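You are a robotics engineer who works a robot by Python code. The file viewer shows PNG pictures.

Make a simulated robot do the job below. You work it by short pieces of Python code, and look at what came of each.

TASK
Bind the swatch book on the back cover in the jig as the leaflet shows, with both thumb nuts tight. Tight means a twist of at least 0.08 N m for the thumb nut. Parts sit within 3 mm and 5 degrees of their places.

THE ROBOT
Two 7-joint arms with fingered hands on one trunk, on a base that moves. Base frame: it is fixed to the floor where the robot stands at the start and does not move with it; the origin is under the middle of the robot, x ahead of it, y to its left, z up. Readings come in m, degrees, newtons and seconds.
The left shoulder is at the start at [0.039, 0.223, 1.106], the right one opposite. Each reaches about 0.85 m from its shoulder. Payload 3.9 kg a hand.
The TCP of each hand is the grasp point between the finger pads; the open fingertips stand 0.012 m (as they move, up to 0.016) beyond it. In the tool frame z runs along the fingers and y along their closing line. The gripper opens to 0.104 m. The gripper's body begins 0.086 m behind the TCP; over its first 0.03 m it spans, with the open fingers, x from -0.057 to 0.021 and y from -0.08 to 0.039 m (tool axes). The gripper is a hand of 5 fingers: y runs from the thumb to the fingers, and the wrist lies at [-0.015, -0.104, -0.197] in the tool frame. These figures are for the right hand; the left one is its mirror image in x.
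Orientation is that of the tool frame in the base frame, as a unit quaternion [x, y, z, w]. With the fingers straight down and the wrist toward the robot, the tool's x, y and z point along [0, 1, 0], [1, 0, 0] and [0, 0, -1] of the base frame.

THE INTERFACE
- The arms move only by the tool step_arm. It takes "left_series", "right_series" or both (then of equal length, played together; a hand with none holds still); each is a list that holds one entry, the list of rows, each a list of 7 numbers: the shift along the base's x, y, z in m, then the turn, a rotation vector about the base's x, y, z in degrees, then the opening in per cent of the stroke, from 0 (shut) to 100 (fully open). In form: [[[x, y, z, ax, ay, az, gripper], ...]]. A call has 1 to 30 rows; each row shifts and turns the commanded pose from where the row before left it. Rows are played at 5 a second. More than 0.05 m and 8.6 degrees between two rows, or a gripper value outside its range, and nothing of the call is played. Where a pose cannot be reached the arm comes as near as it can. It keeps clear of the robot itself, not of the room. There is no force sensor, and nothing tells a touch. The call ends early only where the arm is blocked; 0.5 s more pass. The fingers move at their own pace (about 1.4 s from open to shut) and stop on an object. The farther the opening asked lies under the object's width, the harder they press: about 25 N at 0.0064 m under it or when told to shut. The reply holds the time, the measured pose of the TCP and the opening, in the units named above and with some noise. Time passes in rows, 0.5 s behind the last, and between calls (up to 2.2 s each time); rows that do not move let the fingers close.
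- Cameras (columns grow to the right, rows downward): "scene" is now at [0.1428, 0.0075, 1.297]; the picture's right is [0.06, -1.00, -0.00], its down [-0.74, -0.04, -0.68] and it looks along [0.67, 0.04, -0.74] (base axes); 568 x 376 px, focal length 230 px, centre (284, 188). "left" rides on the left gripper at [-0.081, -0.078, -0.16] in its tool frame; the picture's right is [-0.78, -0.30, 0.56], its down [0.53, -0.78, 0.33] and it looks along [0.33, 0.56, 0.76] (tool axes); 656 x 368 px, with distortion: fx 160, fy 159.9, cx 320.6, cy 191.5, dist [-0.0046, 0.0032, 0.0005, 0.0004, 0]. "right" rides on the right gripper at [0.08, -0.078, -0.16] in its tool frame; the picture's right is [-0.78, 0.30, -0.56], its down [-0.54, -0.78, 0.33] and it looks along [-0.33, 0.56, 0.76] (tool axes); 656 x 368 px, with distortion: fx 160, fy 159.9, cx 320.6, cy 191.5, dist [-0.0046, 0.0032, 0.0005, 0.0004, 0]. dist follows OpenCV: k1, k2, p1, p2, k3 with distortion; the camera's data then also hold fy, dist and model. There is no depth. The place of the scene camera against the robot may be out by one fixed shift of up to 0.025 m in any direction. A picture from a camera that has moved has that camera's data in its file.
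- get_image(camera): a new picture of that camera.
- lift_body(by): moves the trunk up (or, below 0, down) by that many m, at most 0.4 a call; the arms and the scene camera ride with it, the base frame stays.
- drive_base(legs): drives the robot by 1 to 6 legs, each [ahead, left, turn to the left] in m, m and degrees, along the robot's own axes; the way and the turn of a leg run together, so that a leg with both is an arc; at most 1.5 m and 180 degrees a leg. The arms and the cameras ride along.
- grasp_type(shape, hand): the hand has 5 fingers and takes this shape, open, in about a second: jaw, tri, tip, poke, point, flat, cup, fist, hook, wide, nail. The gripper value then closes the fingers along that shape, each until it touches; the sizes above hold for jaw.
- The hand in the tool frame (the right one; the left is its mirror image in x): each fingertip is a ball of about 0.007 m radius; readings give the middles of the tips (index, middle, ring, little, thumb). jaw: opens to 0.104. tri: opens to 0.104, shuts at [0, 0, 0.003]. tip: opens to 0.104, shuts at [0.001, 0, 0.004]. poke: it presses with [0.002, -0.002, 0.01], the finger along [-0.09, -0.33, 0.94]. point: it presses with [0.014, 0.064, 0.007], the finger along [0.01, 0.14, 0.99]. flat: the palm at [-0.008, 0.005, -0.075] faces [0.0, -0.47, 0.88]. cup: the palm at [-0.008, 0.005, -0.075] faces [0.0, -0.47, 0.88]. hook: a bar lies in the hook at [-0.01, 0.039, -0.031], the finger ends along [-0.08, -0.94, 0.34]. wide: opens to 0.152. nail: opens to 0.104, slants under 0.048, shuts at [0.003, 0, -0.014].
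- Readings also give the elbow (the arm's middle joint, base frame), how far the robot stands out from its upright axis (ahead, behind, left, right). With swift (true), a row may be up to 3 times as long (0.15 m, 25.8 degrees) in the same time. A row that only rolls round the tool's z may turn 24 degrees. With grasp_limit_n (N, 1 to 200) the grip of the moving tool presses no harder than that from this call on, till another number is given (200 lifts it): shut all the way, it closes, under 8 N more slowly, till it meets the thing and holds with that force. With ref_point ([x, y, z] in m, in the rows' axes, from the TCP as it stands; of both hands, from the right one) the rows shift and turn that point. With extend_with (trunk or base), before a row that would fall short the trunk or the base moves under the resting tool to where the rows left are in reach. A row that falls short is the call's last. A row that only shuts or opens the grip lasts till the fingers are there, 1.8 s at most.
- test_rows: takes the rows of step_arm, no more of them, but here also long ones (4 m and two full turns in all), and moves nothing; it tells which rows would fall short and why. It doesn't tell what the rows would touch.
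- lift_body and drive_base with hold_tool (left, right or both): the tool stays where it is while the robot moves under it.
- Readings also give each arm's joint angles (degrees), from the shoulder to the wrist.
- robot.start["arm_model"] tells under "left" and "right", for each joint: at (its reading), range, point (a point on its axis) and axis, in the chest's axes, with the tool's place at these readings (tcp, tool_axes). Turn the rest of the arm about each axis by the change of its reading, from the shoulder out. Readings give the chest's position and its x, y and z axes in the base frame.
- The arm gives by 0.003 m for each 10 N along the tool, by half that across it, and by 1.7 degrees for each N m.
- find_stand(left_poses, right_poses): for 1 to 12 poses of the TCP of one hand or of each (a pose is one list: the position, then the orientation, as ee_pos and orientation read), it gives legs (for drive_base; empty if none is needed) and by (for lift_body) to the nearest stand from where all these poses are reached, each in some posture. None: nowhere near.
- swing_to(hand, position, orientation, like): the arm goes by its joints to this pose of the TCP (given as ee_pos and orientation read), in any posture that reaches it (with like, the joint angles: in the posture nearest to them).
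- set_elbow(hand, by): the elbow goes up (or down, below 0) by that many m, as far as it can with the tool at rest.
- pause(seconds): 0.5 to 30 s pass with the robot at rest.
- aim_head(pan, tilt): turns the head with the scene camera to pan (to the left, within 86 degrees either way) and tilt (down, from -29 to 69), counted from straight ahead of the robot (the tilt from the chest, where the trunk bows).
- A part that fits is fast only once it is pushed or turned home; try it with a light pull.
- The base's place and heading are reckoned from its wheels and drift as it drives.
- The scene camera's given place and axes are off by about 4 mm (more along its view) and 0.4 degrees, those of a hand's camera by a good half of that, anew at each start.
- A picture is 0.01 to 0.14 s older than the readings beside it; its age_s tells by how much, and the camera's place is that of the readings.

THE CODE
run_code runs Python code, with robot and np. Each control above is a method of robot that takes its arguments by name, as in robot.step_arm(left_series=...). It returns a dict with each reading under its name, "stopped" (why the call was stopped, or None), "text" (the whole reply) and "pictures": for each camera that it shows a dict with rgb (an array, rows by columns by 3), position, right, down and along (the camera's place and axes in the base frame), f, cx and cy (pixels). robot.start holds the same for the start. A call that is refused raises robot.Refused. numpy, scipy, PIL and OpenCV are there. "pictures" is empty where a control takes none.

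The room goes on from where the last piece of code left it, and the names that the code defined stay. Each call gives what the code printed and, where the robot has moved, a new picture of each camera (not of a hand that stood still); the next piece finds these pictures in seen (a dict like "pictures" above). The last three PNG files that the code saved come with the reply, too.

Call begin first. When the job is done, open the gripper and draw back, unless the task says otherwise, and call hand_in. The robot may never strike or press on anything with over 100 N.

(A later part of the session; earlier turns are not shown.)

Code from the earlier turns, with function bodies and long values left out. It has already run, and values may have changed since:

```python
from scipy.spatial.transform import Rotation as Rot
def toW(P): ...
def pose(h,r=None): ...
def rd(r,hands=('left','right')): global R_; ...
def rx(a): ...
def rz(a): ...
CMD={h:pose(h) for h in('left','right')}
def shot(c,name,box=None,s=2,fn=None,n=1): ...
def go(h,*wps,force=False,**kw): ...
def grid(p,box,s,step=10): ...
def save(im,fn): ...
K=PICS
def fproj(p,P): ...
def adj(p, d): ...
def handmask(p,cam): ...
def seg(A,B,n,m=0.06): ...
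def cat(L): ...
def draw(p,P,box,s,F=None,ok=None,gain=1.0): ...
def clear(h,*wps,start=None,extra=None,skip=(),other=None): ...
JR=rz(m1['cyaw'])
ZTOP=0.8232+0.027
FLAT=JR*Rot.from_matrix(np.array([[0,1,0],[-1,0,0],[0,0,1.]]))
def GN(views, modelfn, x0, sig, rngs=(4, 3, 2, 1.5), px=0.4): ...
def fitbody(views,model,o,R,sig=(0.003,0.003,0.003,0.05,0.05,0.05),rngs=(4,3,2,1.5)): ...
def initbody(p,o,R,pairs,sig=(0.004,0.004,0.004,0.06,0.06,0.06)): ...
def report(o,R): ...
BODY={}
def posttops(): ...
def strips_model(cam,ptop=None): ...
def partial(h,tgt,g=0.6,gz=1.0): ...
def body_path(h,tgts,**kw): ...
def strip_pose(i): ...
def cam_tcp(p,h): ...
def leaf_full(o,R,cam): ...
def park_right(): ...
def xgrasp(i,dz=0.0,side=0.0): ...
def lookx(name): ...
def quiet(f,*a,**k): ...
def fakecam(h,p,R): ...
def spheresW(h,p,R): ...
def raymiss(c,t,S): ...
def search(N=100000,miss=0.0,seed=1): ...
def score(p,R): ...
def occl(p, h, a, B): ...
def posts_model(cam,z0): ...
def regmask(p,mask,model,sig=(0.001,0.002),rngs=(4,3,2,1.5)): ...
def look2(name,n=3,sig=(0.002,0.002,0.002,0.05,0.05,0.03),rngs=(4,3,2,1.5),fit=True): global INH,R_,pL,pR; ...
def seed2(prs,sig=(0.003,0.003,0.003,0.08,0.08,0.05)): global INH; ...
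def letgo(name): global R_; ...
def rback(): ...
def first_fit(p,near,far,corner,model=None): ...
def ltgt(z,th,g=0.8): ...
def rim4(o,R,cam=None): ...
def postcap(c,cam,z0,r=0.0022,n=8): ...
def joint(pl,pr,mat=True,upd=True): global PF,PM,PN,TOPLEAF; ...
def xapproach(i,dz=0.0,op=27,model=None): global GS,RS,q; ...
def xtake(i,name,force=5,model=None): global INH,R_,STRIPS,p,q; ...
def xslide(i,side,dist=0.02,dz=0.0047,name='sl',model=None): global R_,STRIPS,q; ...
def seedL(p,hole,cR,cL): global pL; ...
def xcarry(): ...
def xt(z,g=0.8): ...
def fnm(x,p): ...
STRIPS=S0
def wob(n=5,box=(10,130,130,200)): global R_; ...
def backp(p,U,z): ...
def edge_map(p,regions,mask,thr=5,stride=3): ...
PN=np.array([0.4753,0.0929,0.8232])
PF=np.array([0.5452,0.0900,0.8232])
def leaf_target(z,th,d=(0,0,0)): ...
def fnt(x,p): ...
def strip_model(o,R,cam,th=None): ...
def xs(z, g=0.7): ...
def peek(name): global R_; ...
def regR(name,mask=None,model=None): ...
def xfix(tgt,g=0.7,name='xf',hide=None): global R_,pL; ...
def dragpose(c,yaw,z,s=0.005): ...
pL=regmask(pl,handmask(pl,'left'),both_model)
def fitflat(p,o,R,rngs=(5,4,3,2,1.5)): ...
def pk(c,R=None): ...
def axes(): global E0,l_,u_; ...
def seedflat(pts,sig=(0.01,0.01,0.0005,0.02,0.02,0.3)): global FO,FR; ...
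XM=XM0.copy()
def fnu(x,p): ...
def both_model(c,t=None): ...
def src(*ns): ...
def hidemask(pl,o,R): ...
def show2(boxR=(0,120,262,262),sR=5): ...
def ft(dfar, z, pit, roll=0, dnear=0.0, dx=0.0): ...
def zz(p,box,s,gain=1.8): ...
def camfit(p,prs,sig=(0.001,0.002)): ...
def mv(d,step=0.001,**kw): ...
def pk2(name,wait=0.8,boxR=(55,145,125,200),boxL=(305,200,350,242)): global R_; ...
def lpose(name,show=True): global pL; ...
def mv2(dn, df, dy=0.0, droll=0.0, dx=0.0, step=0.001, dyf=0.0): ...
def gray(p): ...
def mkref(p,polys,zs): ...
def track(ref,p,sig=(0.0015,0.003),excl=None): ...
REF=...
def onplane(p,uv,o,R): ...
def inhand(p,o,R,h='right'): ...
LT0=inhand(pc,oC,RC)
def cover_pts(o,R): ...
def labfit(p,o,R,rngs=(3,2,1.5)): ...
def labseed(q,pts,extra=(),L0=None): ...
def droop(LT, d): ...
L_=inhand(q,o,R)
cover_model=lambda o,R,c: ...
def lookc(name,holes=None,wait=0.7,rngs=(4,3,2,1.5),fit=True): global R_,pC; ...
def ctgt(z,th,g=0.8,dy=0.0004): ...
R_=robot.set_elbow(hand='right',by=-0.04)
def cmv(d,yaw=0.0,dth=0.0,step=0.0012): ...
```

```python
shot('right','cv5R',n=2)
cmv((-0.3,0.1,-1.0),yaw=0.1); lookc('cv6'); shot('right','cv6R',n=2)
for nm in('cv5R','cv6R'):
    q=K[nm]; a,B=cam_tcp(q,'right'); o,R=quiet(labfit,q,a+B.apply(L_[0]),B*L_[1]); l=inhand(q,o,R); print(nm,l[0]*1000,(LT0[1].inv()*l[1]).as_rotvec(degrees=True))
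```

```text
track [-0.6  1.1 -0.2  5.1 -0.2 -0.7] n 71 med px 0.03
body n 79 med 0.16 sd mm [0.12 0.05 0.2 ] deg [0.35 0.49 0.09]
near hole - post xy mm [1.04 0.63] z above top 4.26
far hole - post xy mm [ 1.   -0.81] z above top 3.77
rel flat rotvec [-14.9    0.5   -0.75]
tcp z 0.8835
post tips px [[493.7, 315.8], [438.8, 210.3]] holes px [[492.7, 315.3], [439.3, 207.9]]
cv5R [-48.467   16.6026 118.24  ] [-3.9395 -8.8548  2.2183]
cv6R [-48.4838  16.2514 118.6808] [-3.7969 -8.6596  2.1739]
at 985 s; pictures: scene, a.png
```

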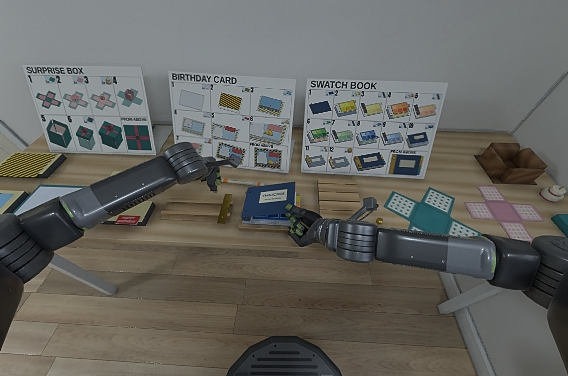

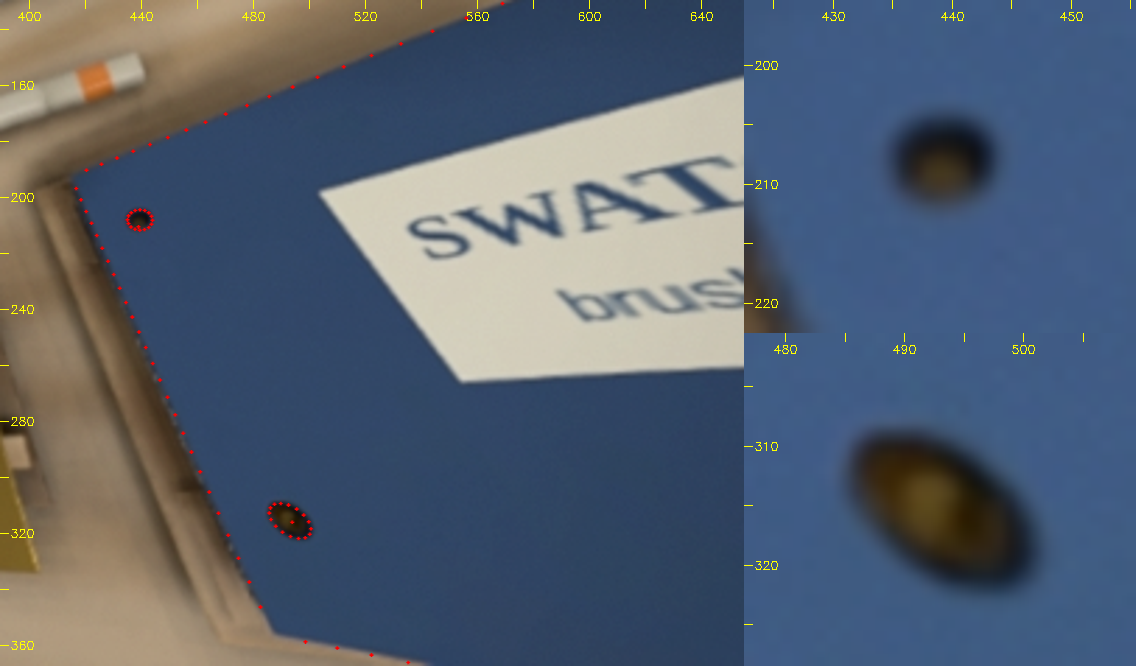

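```python
cmv((-0.5,0.2,-0.3),yaw=0.5); lookc('cv7')
```

```text
track [-0.6  1.2 -0.2  5.2 -0.2 -0.7] n 71 med px 0.03
body n 83 med 0.12 sd mm [0.11 0.04 0.18] deg [0.33 0.46 0.08]
near hole - post xy mm [ 1.29 -0.19] z above top 4.22
far hole - post xy mm [ 1.29 -1.09] z above top 4.22
rel flat rotvec [-14.5    0.05  -0.37]
tcp z 0.8842
post tips px [[493.7, 315.8], [438.7, 210.3]] holes px [[494.2, 314.6], [439.5, 207.3]]
at 986 s; pictures: scene, a.png
```

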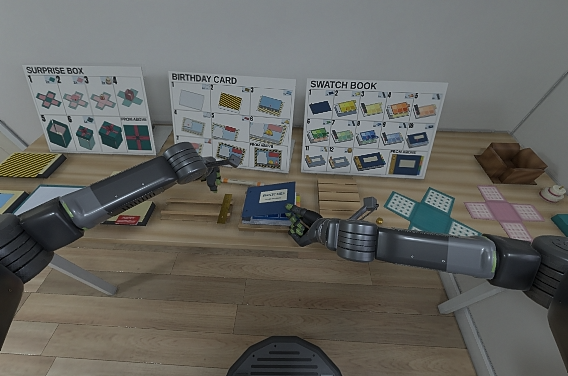

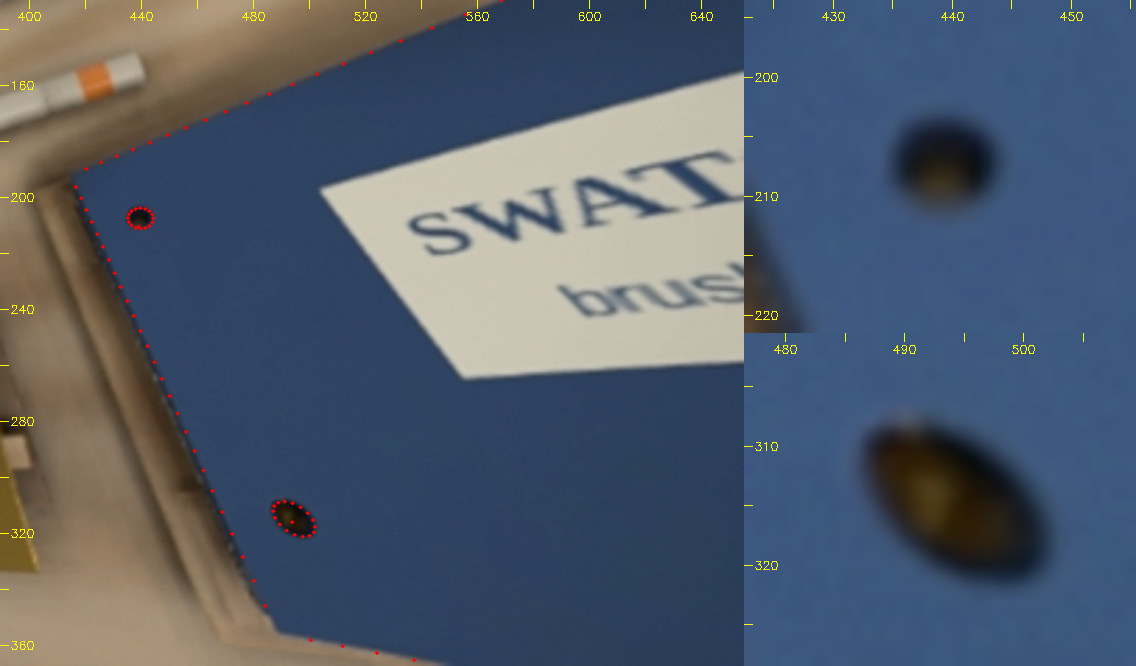

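```python
cmv((-1.0,0.8,-0.3),yaw=0.3); lookc('cv8')
```

```text
track [-0.6  1.1 -0.2  5.1 -0.3 -0.8] n 71 med px 0.03
body n 83 med 0.08 sd mm [0.13 0.04 0.23] deg [0.36 0.62 0.09]
near hole - post xy mm [-0.01  1.22] z above top 4.86
far hole - post xy mm [0.03 1.06] z above top 4.49
rel flat rotvec [-14.29   0.27   0.28]
tcp z 0.8834
post tips px [[493.7, 315.8], [438.7, 210.3]] holes px [[493.0, 317.8], [437.3, 209.6]]
at 988 s; pictures: scene, a.png
```

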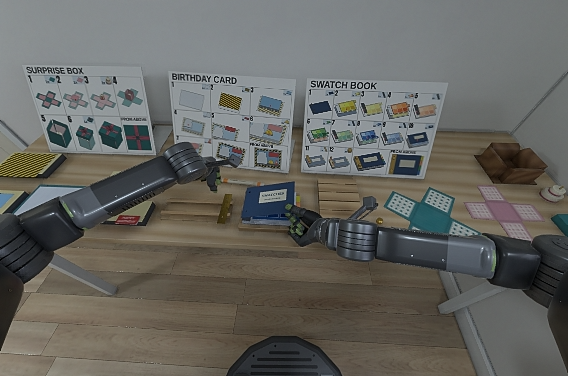

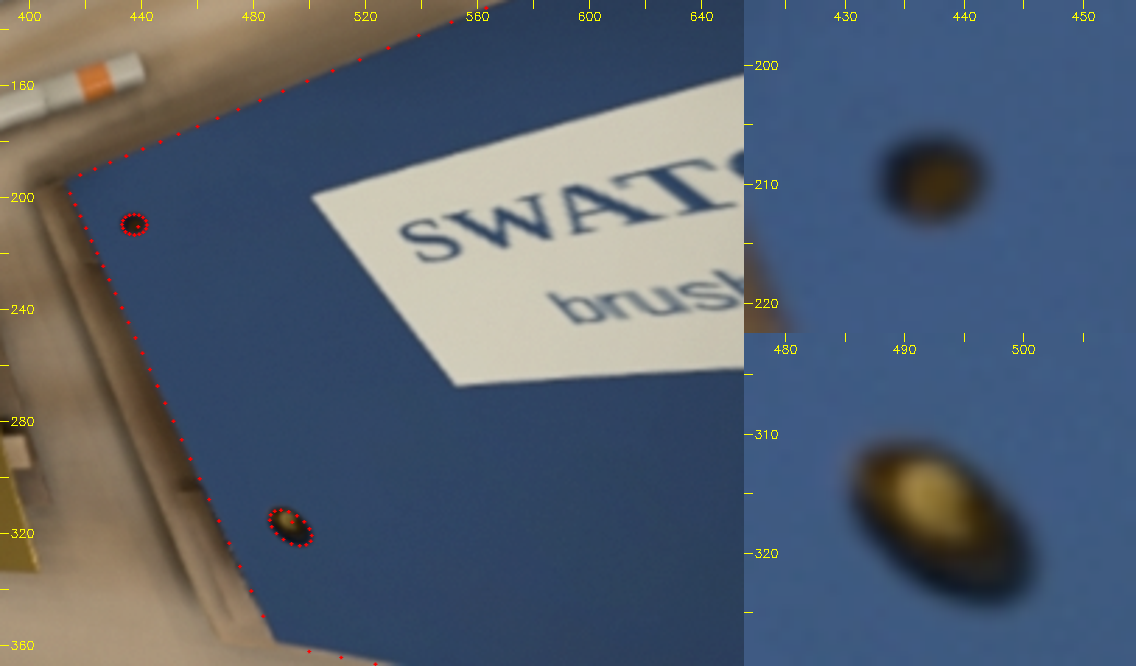

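```python
cmv((0,-0.45,-4.5),dth=0.5,step=0.001); lookc('cv9')
```

```text
track [-0.6  1.2 -0.2  5.2 -0.2 -0.8] n 71 med px 0.03
body n 81 med 0.15 sd mm [0.15 0.05 0.19] deg [0.38 0.54 0.09]
near hole - post xy mm [0.63 1.38] z above top -0.11
far hole - post xy mm [0.61 0.39] z above top -1.23
rel flat rotvec [-15.36   0.97  -0.33]
tcp z 0.8791
post tips px [[493.6, 315.8], [438.7, 210.3]] holes px [[489.7, 314.3], [437.8, 210.3]]
at 989 s; pictures: scene, right, a.png
```

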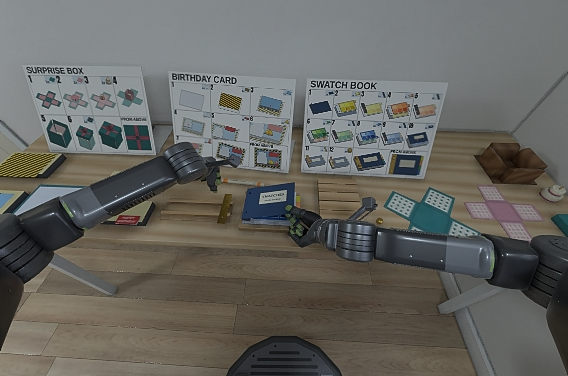

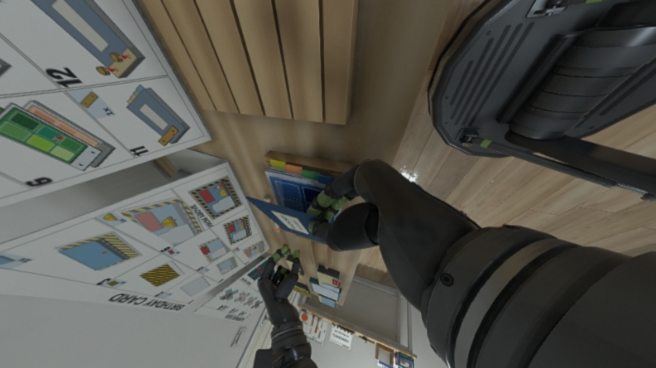

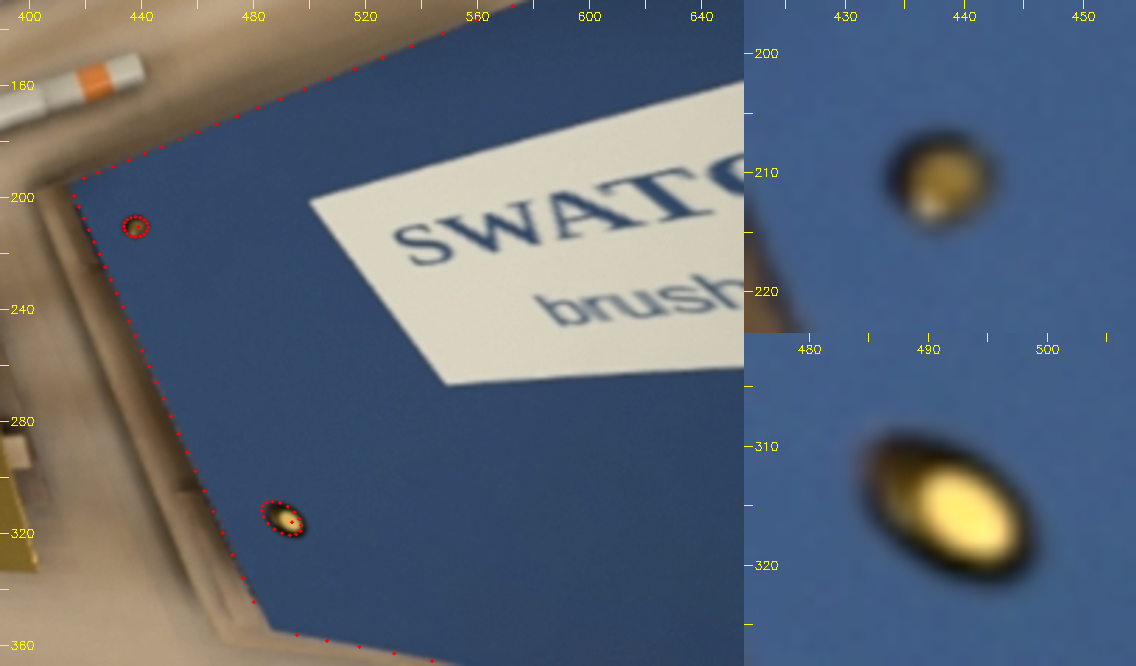

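```python
cmv((-0.1,-0.2,-4.0),dth=1.8,step=0.001); lookc('cv10')
```

```text
track [-0.6  1.2 -0.2  5.3 -0.3 -0.7] n 71 med px 0.03
body n 76 med 0.15 sd mm [0.18 0.06 0.21] deg [0.46 0.63 0.1 ]
near hole - post xy mm [0.2  1.37] z above top -2.67
far hole - post xy mm [0.12 0.34] z above top -5.88
rel flat rotvec [-16.77   2.68  -0.09]
tcp z 0.8792
post tips px [[493.7, 315.8], [438.7, 210.2]] holes px [[489.3, 314.1], [438.2, 212.1]]
at 991 s; pictures: scene, right, a.png
```

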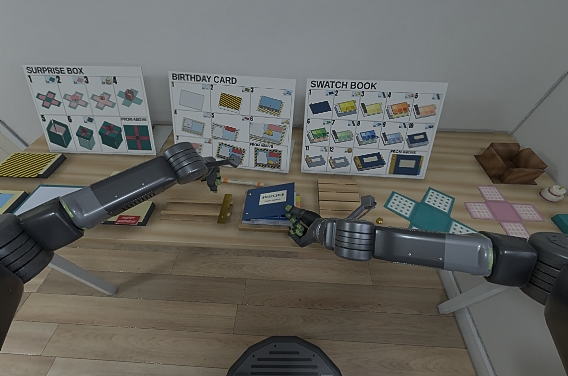

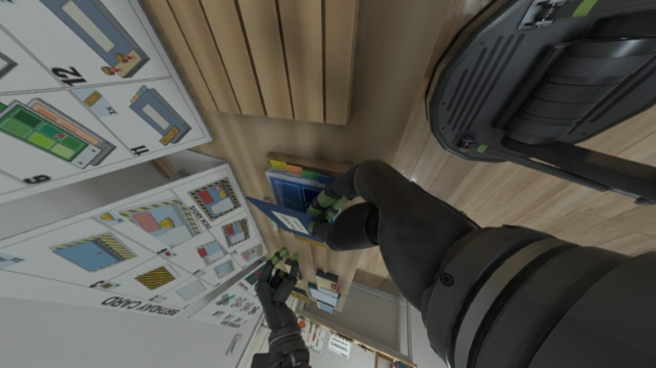

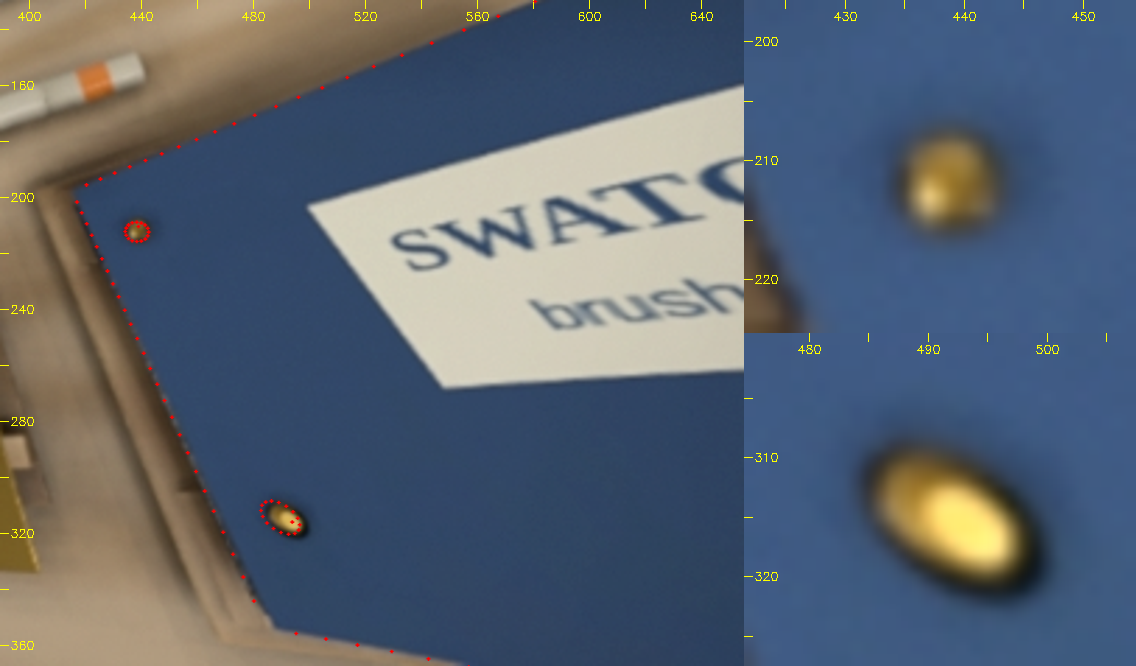

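```python
cmv((0,-0.5,0.0),yaw=0.35,step=0.001); lookc('cv11')
```

```text
track [-0.5  1.2 -0.2  5.5 -0.4 -0.7] n 71 med px 0.03
body n 76 med 0.15 sd mm [0.17 0.06 0.22] deg [0.48 0.61 0.1 ]
near hole - post xy mm [0.53 1.23] z above top -3.26
far hole - post xy mm [0.48 0.27] z above top -5.62
rel flat rotvec [-16.96   1.99  -0.13]
tcp z 0.8783
post tips px [[493.9, 315.8], [438.9, 210.2]] holes px [[489.1, 313.3], [438.1, 211.6]]
at 992 s; pictures: scene, a.png
```

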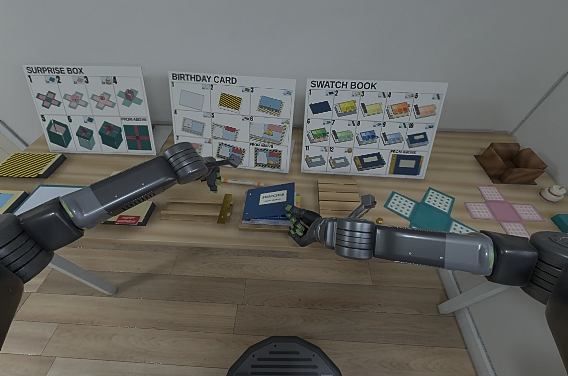

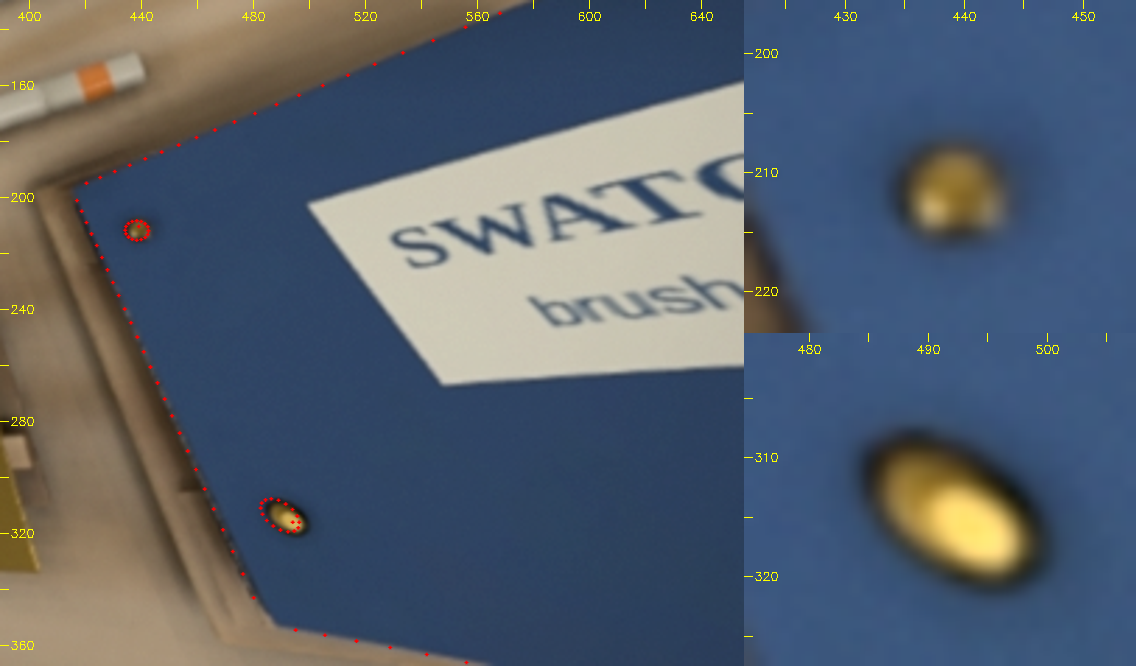

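```python
def getpose(name,init):
    p=quiet(track,REF,K[name]); o,R=quiet(fitbody,[(p,'left')],cover_model,*init,sig=(0.003,0.003,0.003,0.03,0.03,0.04)); return p,o,R
def lab_model(o,R,c,L=None):
    a0,b0,b1=LB if L is None else L; Q=lambda a,b:o+R.apply([a,b,0])
    return [seg(Q(a0,b0),Q(a0,b1),24,0.03),seg(Q(a0,b0),Q(0.085,b0),20,0.03),seg(Q(a0,b1),Q(0.07,b1),20,0.03)]
out=[]
for nm,hs,lc in(('cv3',((498.1,324.4),(437.6,210.0)),((505,199.5),(561.5,272))),('cv4',((498.3,324.7),(437.7,210.3)),((505,200),(561.5,272))),('cv8',((493.0,317.8),(437.3,209.6)),((501,199.5),(552.3,267))),('cv1',((523.8,350.3),(444.2,207.6)),((528.3,194),(613.5,287.5)))):
    p=quiet(track,REF,K[nm]); o,R=quiet(initbody,p,*leaf_target(ZTOP+(0.03 if nm=='cv1' else 0.008),14.3),[((0,k*0.035,0),h_) for k,h_ in zip((-1,1),hs)],(0.004,0.004,0.004,0.005,0.01,0.04))
    p,o,R=getpose(nm,(o,R)); print(nm,[(onplane(p,u,o,R)*1000).round(2) for u in lc]); report(o,R)
```

```text
cv3 [array([35.06, 28.12, -0.  ]), array([ 34.63, -12.39,  -0.  ])]
near hole - post xy mm [-1.67  1.13] z above top 11.16
far hole - post xy mm [-1.62  1.56] z above top 9.78
rel flat rotvec [-14.     1.04   0.85]
cv4 [array([34.99, 28.14,  0.  ]), array([ 34.74, -12.12,  -0.  ])]
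near hole - post xy mm [-1.88  1.16] z above top 10.55
far hole - post xy mm [-1.83  1.67] z above top 9.58
rel flat rotvec [-14.24   0.69   0.88]
cv8 [array([34.84, 28.56,  0.  ]), array([ 34.86, -11.57,   0.  ])]
near hole - post xy mm [0.01 1.22] z above top 4.95
far hole - post xy mm [0.04 1.06] z above top 4.48
rel flat rotvec [-14.26   0.35   0.28]
cv1 [array([34.98, 28.28, -0.  ]), array([ 35.07, -12.28,   0.  ])]
near hole - post xy mm [-5.99 -0.63] z above top 29.41
far hole - post xy mm [-5.93 -0.13] z above top 29.63
rel flat rotvec [-15.72  -0.29   0.75]
at 992 s; pictures: none, as the robot has not moved
```

```python
LB=(0.035,0.0282,-0.0121)
def cover2(o,R,c):
    Q=lambda a,b,n=0:o+R.apply([a,b,n])
    return cat(lab_model(o,R,c)+[seg(Q(-0.012,0.055),Q(0.09,0.055),24,0.03),seg(Q(-0.012,-0.055),Q(0.03,-0.055),12,0.05)])
for nm in('cv8','cv9','cv10','cv11'):
    p=quiet(track,REF,K[nm]); o,R=leaf_target(ZTOP+{'cv8':0.0047,'cv9':0,'cv10':-0.003,'cv11':-0.004}[nm],{'cv8':14.3,'cv9':15}.get(nm,16.8),np.array([0,0.0005,0]))
    o,R=fitbody([(p,'left')],cover2,o,R,sig=(0.003,0.003,0.003,0.03,0.03,0.04),rngs=(4,3,2,1.5)); print(nm); report(o,R); print(fproj(p,o+R.apply([[0,-0.035,0],[0,0.035,0]])).round(1).tolist())
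save(draw(p,np.vstack([cover2(o,R,p['position'])[0],cover_model(o,R,p['position'])[0]]),(400,160,620,368),5,gain=1.8),'a.png')
```

```text
body n 83 med 0.11 sd mm [0.13 0.09 0.25] deg [0.39 0.44 0.24]
cv8
near hole - post xy mm [0.48 1.55] z above top 5.12
far hole - post xy mm [0.48 1.03] z above top 3.47
rel flat rotvec [-14.72   1.35   0.12]
[[491.8, 316.9], [437.0, 209.4]]
body n 88 med 0.11 sd mm [0.13 0.07 0.2 ] deg [0.39 0.41 0.23]
cv9
near hole - post xy mm [0.56 1.05] z above top -0.0
far hole - post xy mm [0.55 0.3 ] z above top -1.33
rel flat rotvec [-15.23   1.11  -0.1 ]
[[490.5, 314.5], [437.9, 210.4]]
body n 89 med 0.1 sd mm [0.13 0.08 0.2 ] deg [0.38 0.39 0.23]
cv10
near hole - post xy mm [-0.41  0.49] z above top -3.59
far hole - post xy mm [-0.41  0.09] z above top -5.19
rel flat rotvec [-17.06   1.29   0.23]
[[491.3, 314.9], [438.8, 212.4]]
body n 90 med 0.1 sd mm [0.13 0.07 0.19] deg [0.38 0.38 0.23]
cv11
near hole - post xy mm [0.12 0.26] z above top -3.83
far hole - post xy mm [ 0.13 -0.05] z above top -5.21
rel flat rotvec [-16.8    1.1    0.27]
[[491.3, 313.7], [438.8, 211.7]]
at 992 s; pictures: a.png
```

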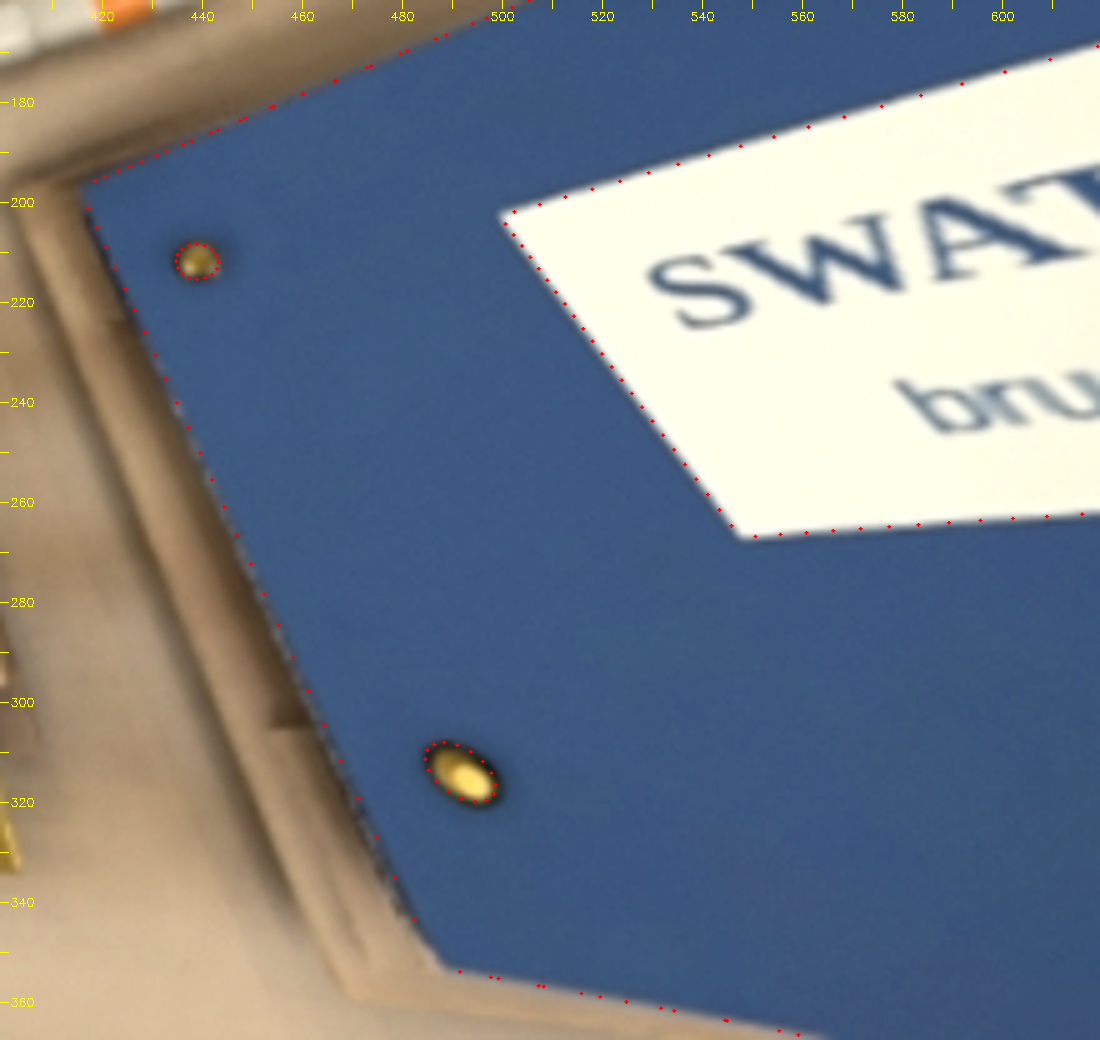

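```python
a,B=CMD['right']; zt=B.apply([0,0,1]); zh_=np.array([zt[0],zt[1],0]);zh_/=np.linalg.norm(zh_)
go('right',(a+[0,0,0.002],B,9),quiet=True); R_=robot.pause(seconds=0.7)
p=shot('left','cv12',n=1); im1=grid(p,(390,130,656,368),2.6)
go('right',(a-zh_*0.015+[0,0,0.000],B),(a-zh_*0.04+[0,0,-0.006],B),step=0.0025)
R_=robot.pause(seconds=1)
shot('left','cv13',n=3); p=track(REF,K['cv13'])
o,R=fitbody([(p,'left')],cover2,*leaf_target(0.8417,0),sig=(0.003,0.003,0.003,0.03,0.03,0.04),rngs=(5,4,3,2,1.5)); report(o,R); print(o)
save(np.hstack([im1,draw(p,np.vstack([cover2(o,R,p['position'])[0],posttops()]),(390,130,656,368),2.6,gain=1.3)]),'a.png')
```

```text
right [ 0.4403 -0.0555  0.8741] y [ 0.019 -0.142 -0.99 ] z [ 0.674  0.733 -0.092] op 0.0085 tri [54.4, 47.4, -88.8, 122.3, -162.1, 45.6, 44.0]
   err mm [-0.7  0.6 -0.2] deg [-0.5  0.2  0.5]
track [-0.6  1.3 -0.1  5.7 -0.2 -0.8] n 71 med px 0.03
body n 99 med 0.13 sd mm [0.13 0.07 0.21] deg [0.36 0.39 0.12]
near hole - post xy mm [-0.05  0.67] z above top -9.11
far hole - post xy mm [-0.07 -0.52] z above top -9.05
rel flat rotvec [-0.7  -0.04 -0.61]
[0.5102 0.0915 0.8411]
at 999 s; pictures: scene, right, a.png
```

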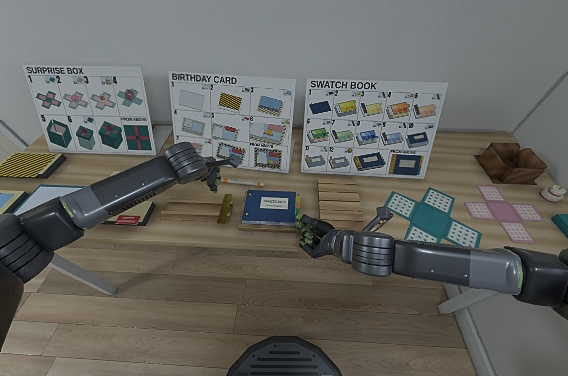

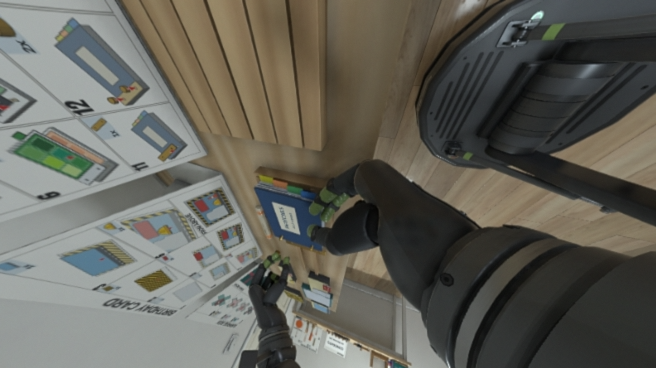

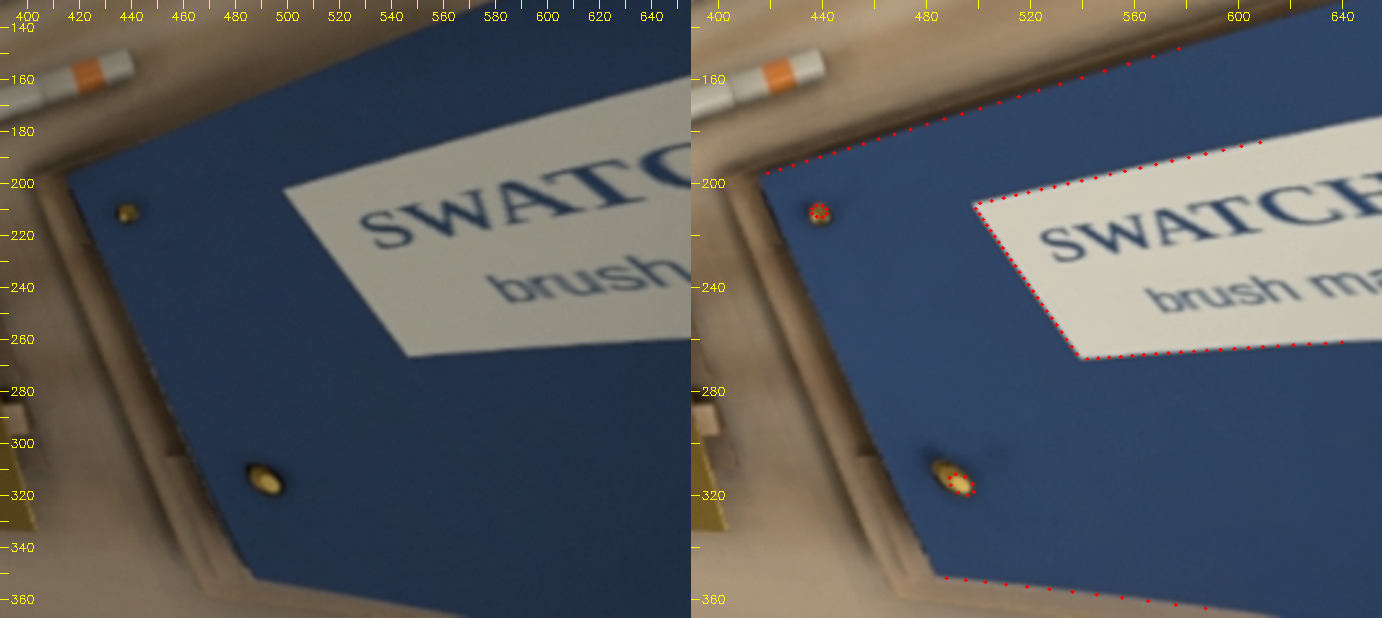

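```python
TOPC=(o,rz((R*FLAT.inv()).as_rotvec(degrees=True)[2])*FLAT); TOPC[0][2]=0.8413
park_right()
a,B=CMD['left']; GS,RS=xgrasp(0,0.0); print(GS)
w=[(a+[0,0,0.03],B,27),(GS+[0,0,0.06],RS)]
clear('left',*w,other=CMD['right'])
go('left',*w,step=0.03,quiet=True,grasp_limit_n=4.5); R_=robot.pause(seconds=0.8)
shot('left','b0',n=3); p=K['b0']
def cover_static(c,t=None,a1=0.111):
    o,R=TOPC; a0,b0,b1=LB; Q=lambda a,b,n=0:o+R.apply([a,b,n])
    return cat([seg(Q(a0,b0),Q(a0,b1),12,0.05),seg(Q(a0,b0),Q(a1,b0),16,0.05),seg(Q(a0,b1),Q(a1,b1),16,0.05),seg(Q(a1,b0),Q(a1,b1),12,0.05)])
def cover_rim(c=None):
    o,R=TOPC; Q=lambda a,b,n=0:o+R.apply([a,b,n])
    return cat([seg(Q(-0.012,-0.055),Q(0.138,-0.055),20),seg(Q(-0.012,0.055),Q(0.138,0.055),20),seg(Q(-0.012,-0.055),Q(-0.012,0.055),20),seg(Q(0.138,-0.055),Q(0.138,0.055),20)])
save(draw(p,np.vstack([cover_static(0)[0],cover_rim()[0],posttops(),strips_model(p['position'])[0]]),(250,100,400,290),5.5,gain=1.5),'a.png')
```

```text
right [ 0.4982 -0.2194  1.0685] y [ 1.    -0.003  0.003] z [ 0.004  0.633 -0.774] op 0.0085 tri [99.1, 70.5, -95.1, 111.2, -88.0, 39.1, -125.1]
   err mm [-1.8  0.6 -1.5] deg [-0.7 -0.2 -0.2]
[0.5131 0.1669 0.8211]
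clear {'strips': (0.026, 0, 0)}
at 1009 s; pictures: scene, right, left, a.png
```

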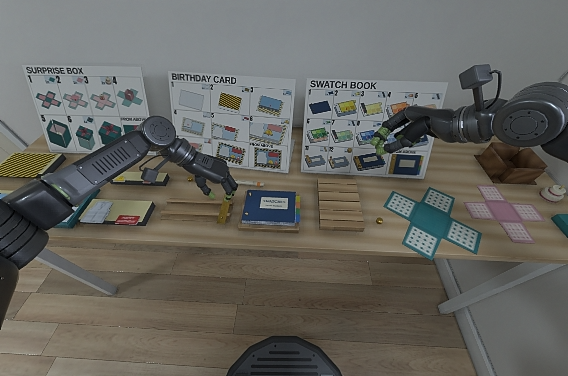

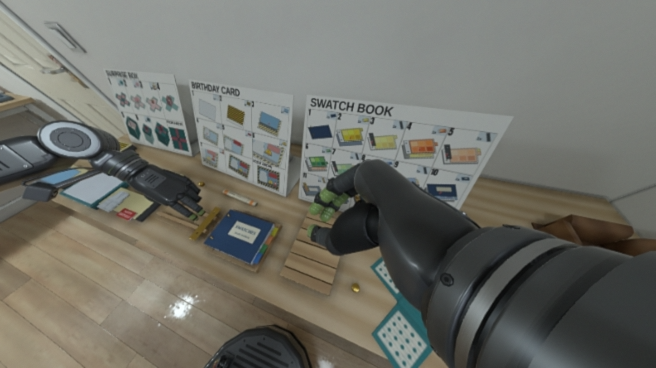

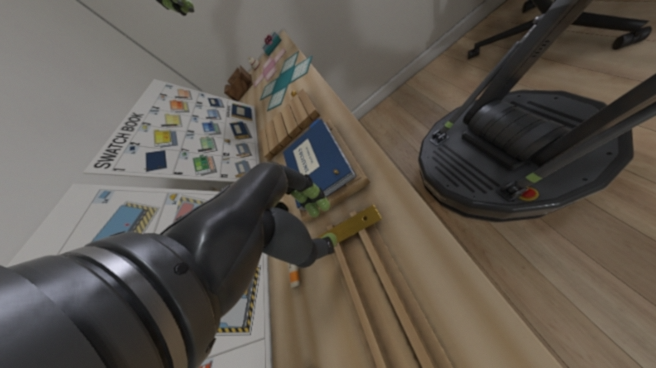

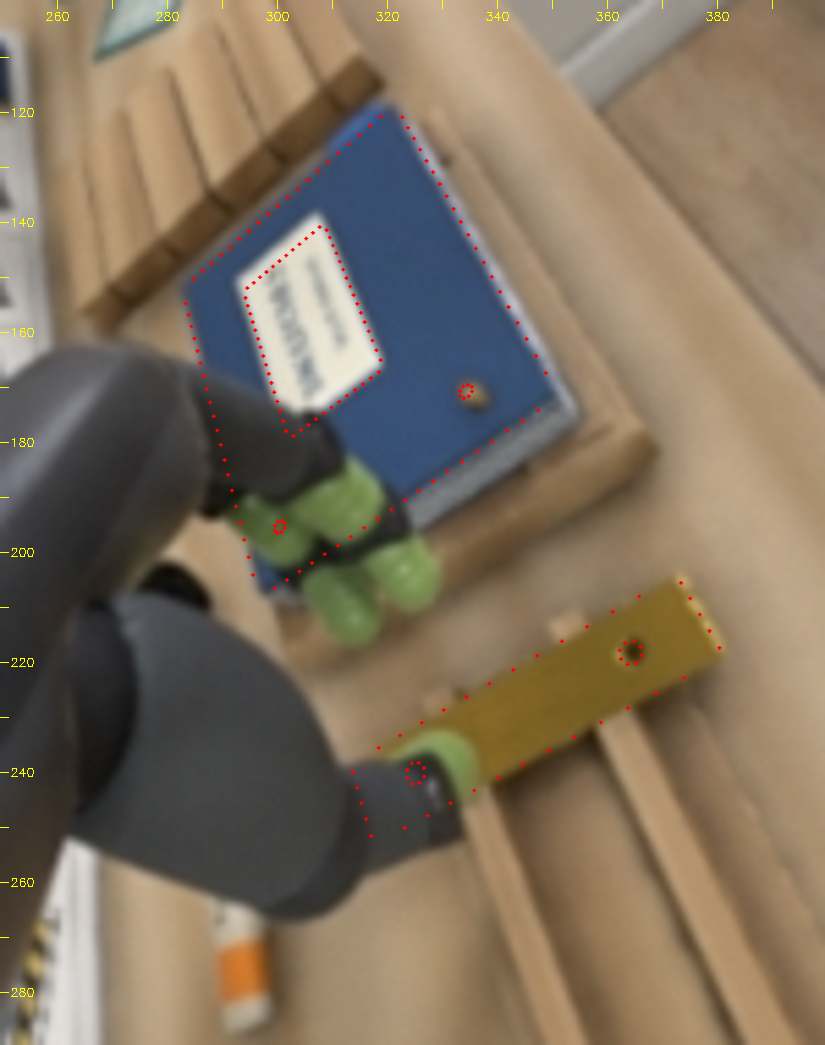

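```python
def cmodel(c,t=None):
    L=[cover_static(c,a1=0.115),cover_rim()]+postcap(PN,c,0.843)+postcap(PF,c,0.843)
    if STRIPS: L.append(strips_model(c))
    return cat(L)
q=regmask(p,XM|handmask(p,'left'),cmodel); print(cam_tcp(q,'left')[0]-(GS+[0,0,0.06]))
q2=regmask(p,XM|handmask(p,'left'),strips_model); print(cam_tcp(q2,'left')[0]-(GS+[0,0,0.06]))
save(draw(q,np.vstack([q['static'],posttops()]),(250,100,400,290),5.5,gain=1.5),'b.png')
go('left',(GS+[0,0,0.014],RS,None,0.012),quiet=True)
T=xfix2=None
def cfix(tgt,g=0.7,name='cf',hide=None,model=None):
    global R_,pL
    R_=robot.pause(seconds=0.8); shot('left',name,n=3); pl=K[name]; m=XM|handmask(pl,'left')
    if hide is not None: m=hidemask(pl,*hide)
    pL=regmask(pl,m,model or cmodel,rngs=(3,2,1.5)); a,B=cam_tcp(pL,'left'); print('cam tcp err',((a-tgt[0])*1000).round(1),(B*tgt[1].inv()).as_rotvec(degrees=True).round(1))
    if g: CMD['left']=(tgt[0]+(a-tgt[0])*g,Rot.from_rotvec((B*tgt[1].inv()).as_rotvec()*g)*tgt[1])
    return a+B.apply(np.array(R_['left_fingertips']))
t=(GS+[0,0,0.014],RS); cfix(t,0.8); go('left',t,quiet=True); T=cfix(t,0.6); o,R=strip_pose(0)
print('tips in strip frame',(R.inv().apply(T[[0,1,4]]-o)*1000).round(1))
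save(draw(pL,np.vstack([pL['static'],T]),(260,110,420,290),6,gain=1.6),'a.png')
```

```text
cam [-0.3  0.   2.  -2.1  2.4  1. ] n 104 med 0.3
[ 0.0006 -0.0001 -0.0028]
cam [ 0.3 -0.4 -0.1  0.4  0.4 -0.1] n 24 med 0.21
[-0.0008  0.0005 -0.0011]
cam [-1.3 -1.   2.5 -1.9  1.8  1.6] n 114 med 0.26
cam tcp err [-0.2 -0.4 -2.3] [ 0.   0.  -0.4]
cam [-1.5  0.6  2.  -2.5  1.5  1.3] n 117 med 0.27
cam tcp err [ 0.6 -0.3 -2. ] [-0.   0.1  0.1]
tips in strip frame [[ 21.6  -9.   11.3]
 [ 20.9   8.2  11.6]
 [-21.1  -0.6  12.2]]
at 1012 s; pictures: scene, left, b.png, a.png
```

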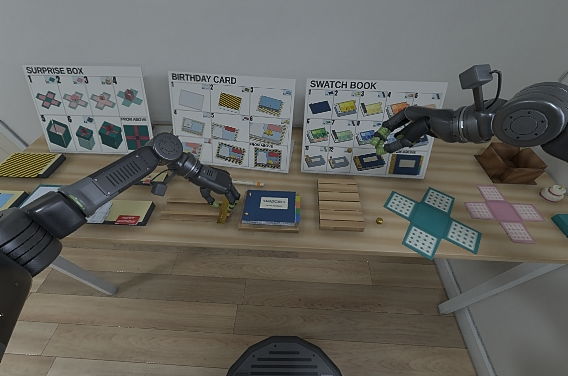

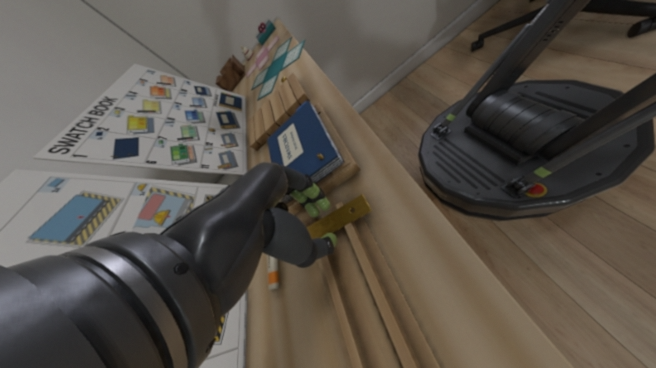

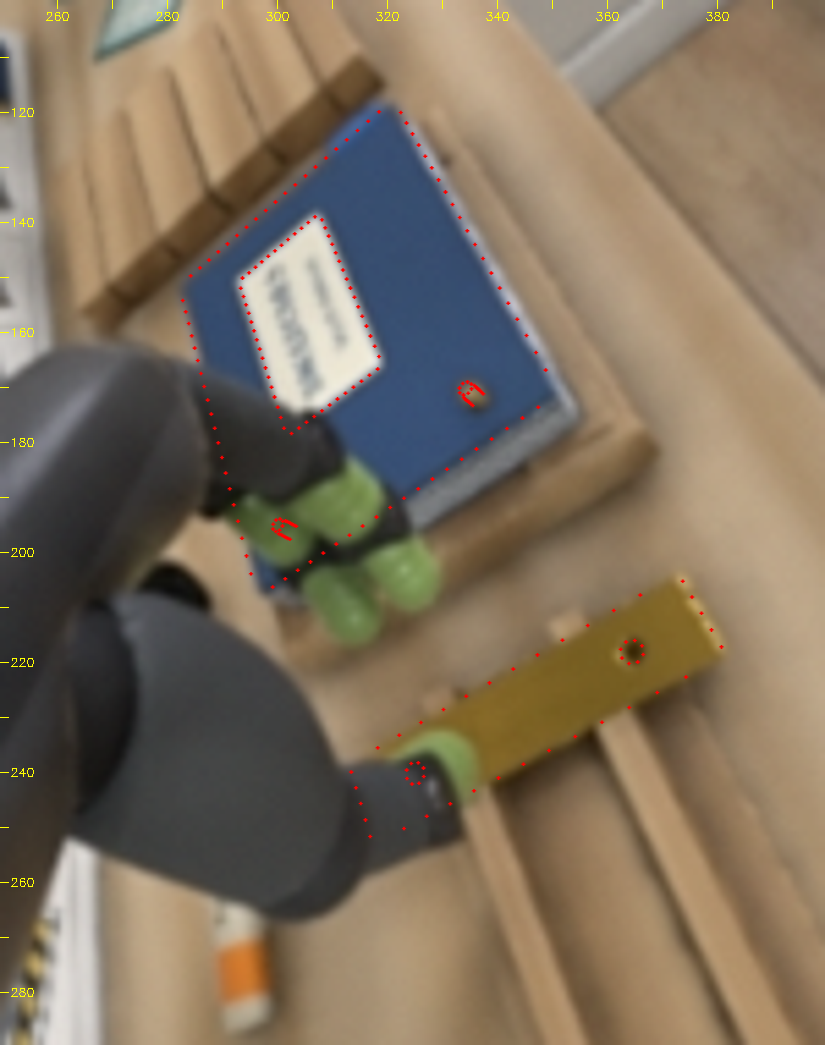

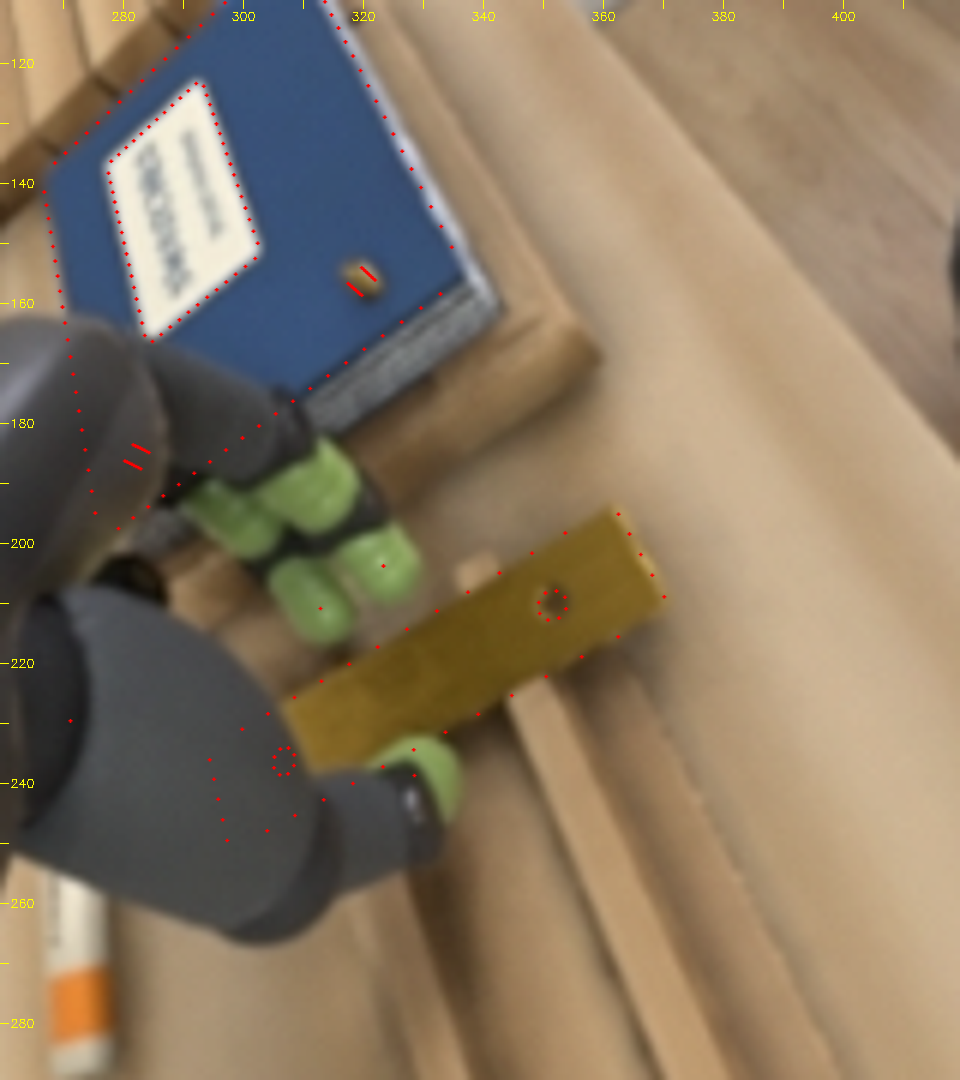

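```python
MG=[0.0,0.0,0.0,0.0,0.0,0.0,0.0]
def cover_s(mg):
    o,R=TOPC; a0,b0,b1=LB; a1=0.115+mg[3]; a0-=mg[0]; b0+=mg[1]; b1-=mg[2]; Q=lambda a,b,n=0:o+R.apply([a,b,n])
    return cat([seg(Q(a0,b0),Q(a0,b1),12,0.05),seg(Q(a0,b0),Q(a1,b0),16,0.05),seg(Q(a0,b1),Q(a1,b1),16,0.05),seg(Q(a1,b0),Q(a1,b1),12,0.05),
                seg(Q(-0.012,-0.055-mg[4]),Q(0.138,-0.055-mg[4]),20),seg(Q(-0.012,0.055+mg[5]),Q(0.138,0.055+mg[5]),20),seg(Q(-0.012-mg[6],-0.055),Q(-0.012-mg[6],0.055),20)])
shot('left','b1',n=8)
vs=[K['b0'],K['b1']]
def fn(x,p):
    i=[k for k,v in enumerate(vs) if v is p][0]; c=p['position']
    return (adj(p,x[6*i:6*i+6]),*cat([cover_s(x[12:19]),strips_model(c)]+postcap(PN,c,0.843)))
x,C,e,obs=GN([(v,XM|handmask(v,'left')) for v in vs],fn,np.zeros(19),([0.001,0.001,0.0003]+[0.002]*3)*2+[0.001]*7,(3,2,1.5))
print((x*1000).round(2),np.median(np.abs(e))); MG=x[12:19].copy()
def cmodel(c,t=None):
    L=[cover_s(MG)]+postcap(PN,c,0.843)+postcap(PF,c,0.843)
    if STRIPS: L.append(strips_model(c))
    return cat(L)
for v in vs:
    q=regmask(v,XM|handmask(v,'left'),cmodel,rngs=(3,2,1.5)); print('raw',cam_tcp(v,'left')[0]-GS,'reg',cam_tcp(q,'left')[0]-GS)
```

```text
[-0.78  0.33  0.23 -1.09  0.13  0.53 -2.56  1.14  0.39 -2.22  1.57  1.88 -1.07  1.96 -0.83  2.97 -1.26  0.83  0.82] 0.11006957748821651
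cam [-0.6  0.5  0.7 -0.4 -0.2  0.5] n 101 med 0.1
raw [-0.0002  0.0007  0.0589] reg [0.0009 0.0005 0.0585]
cam [-2.4  1.5  1.3 -0.6  0.6  2.6] n 96 med 0.09
raw [-0.0015  0.0004  0.0131] reg [0.0016 0.0001 0.0129]
at 1012 s; pictures: none, as the robot has not moved
```

```python
q=regmask(K['b1'],XM|handmask(K['b1'],'left'),cmodel,rngs=(3,2,1.5))
ys=np.linspace(0.14,0.32,30); rl=np.vstack([np.c_[0.5193+(ys-0.275)*0.052+k*0.017,ys,np.full(30,0.8164)] for k in(-1,1)])
a,B=cam_tcp(q,'left'); T=a+B.apply(np.array(R_['left_fingertips'])); print(T[[0,1,4]], 0.5193+(T[[0,1,4],1]-0.275)*0.052)
save(draw(q,np.vstack([rl,strips_model(q['position'])[0]]),(290,180,420,368),5.5,gain=1.5),'a.png')
```

```text
cam [-2.4  1.5  1.3 -0.6  0.6  2.6] n 96 med 0.09
[[0.5047 0.1461 0.8302]
 [0.5219 0.1459 0.8305]
 [0.5151 0.1883 0.8311]] [0.5126 0.5126 0.5148]
at 1012 s; pictures: a.png
```

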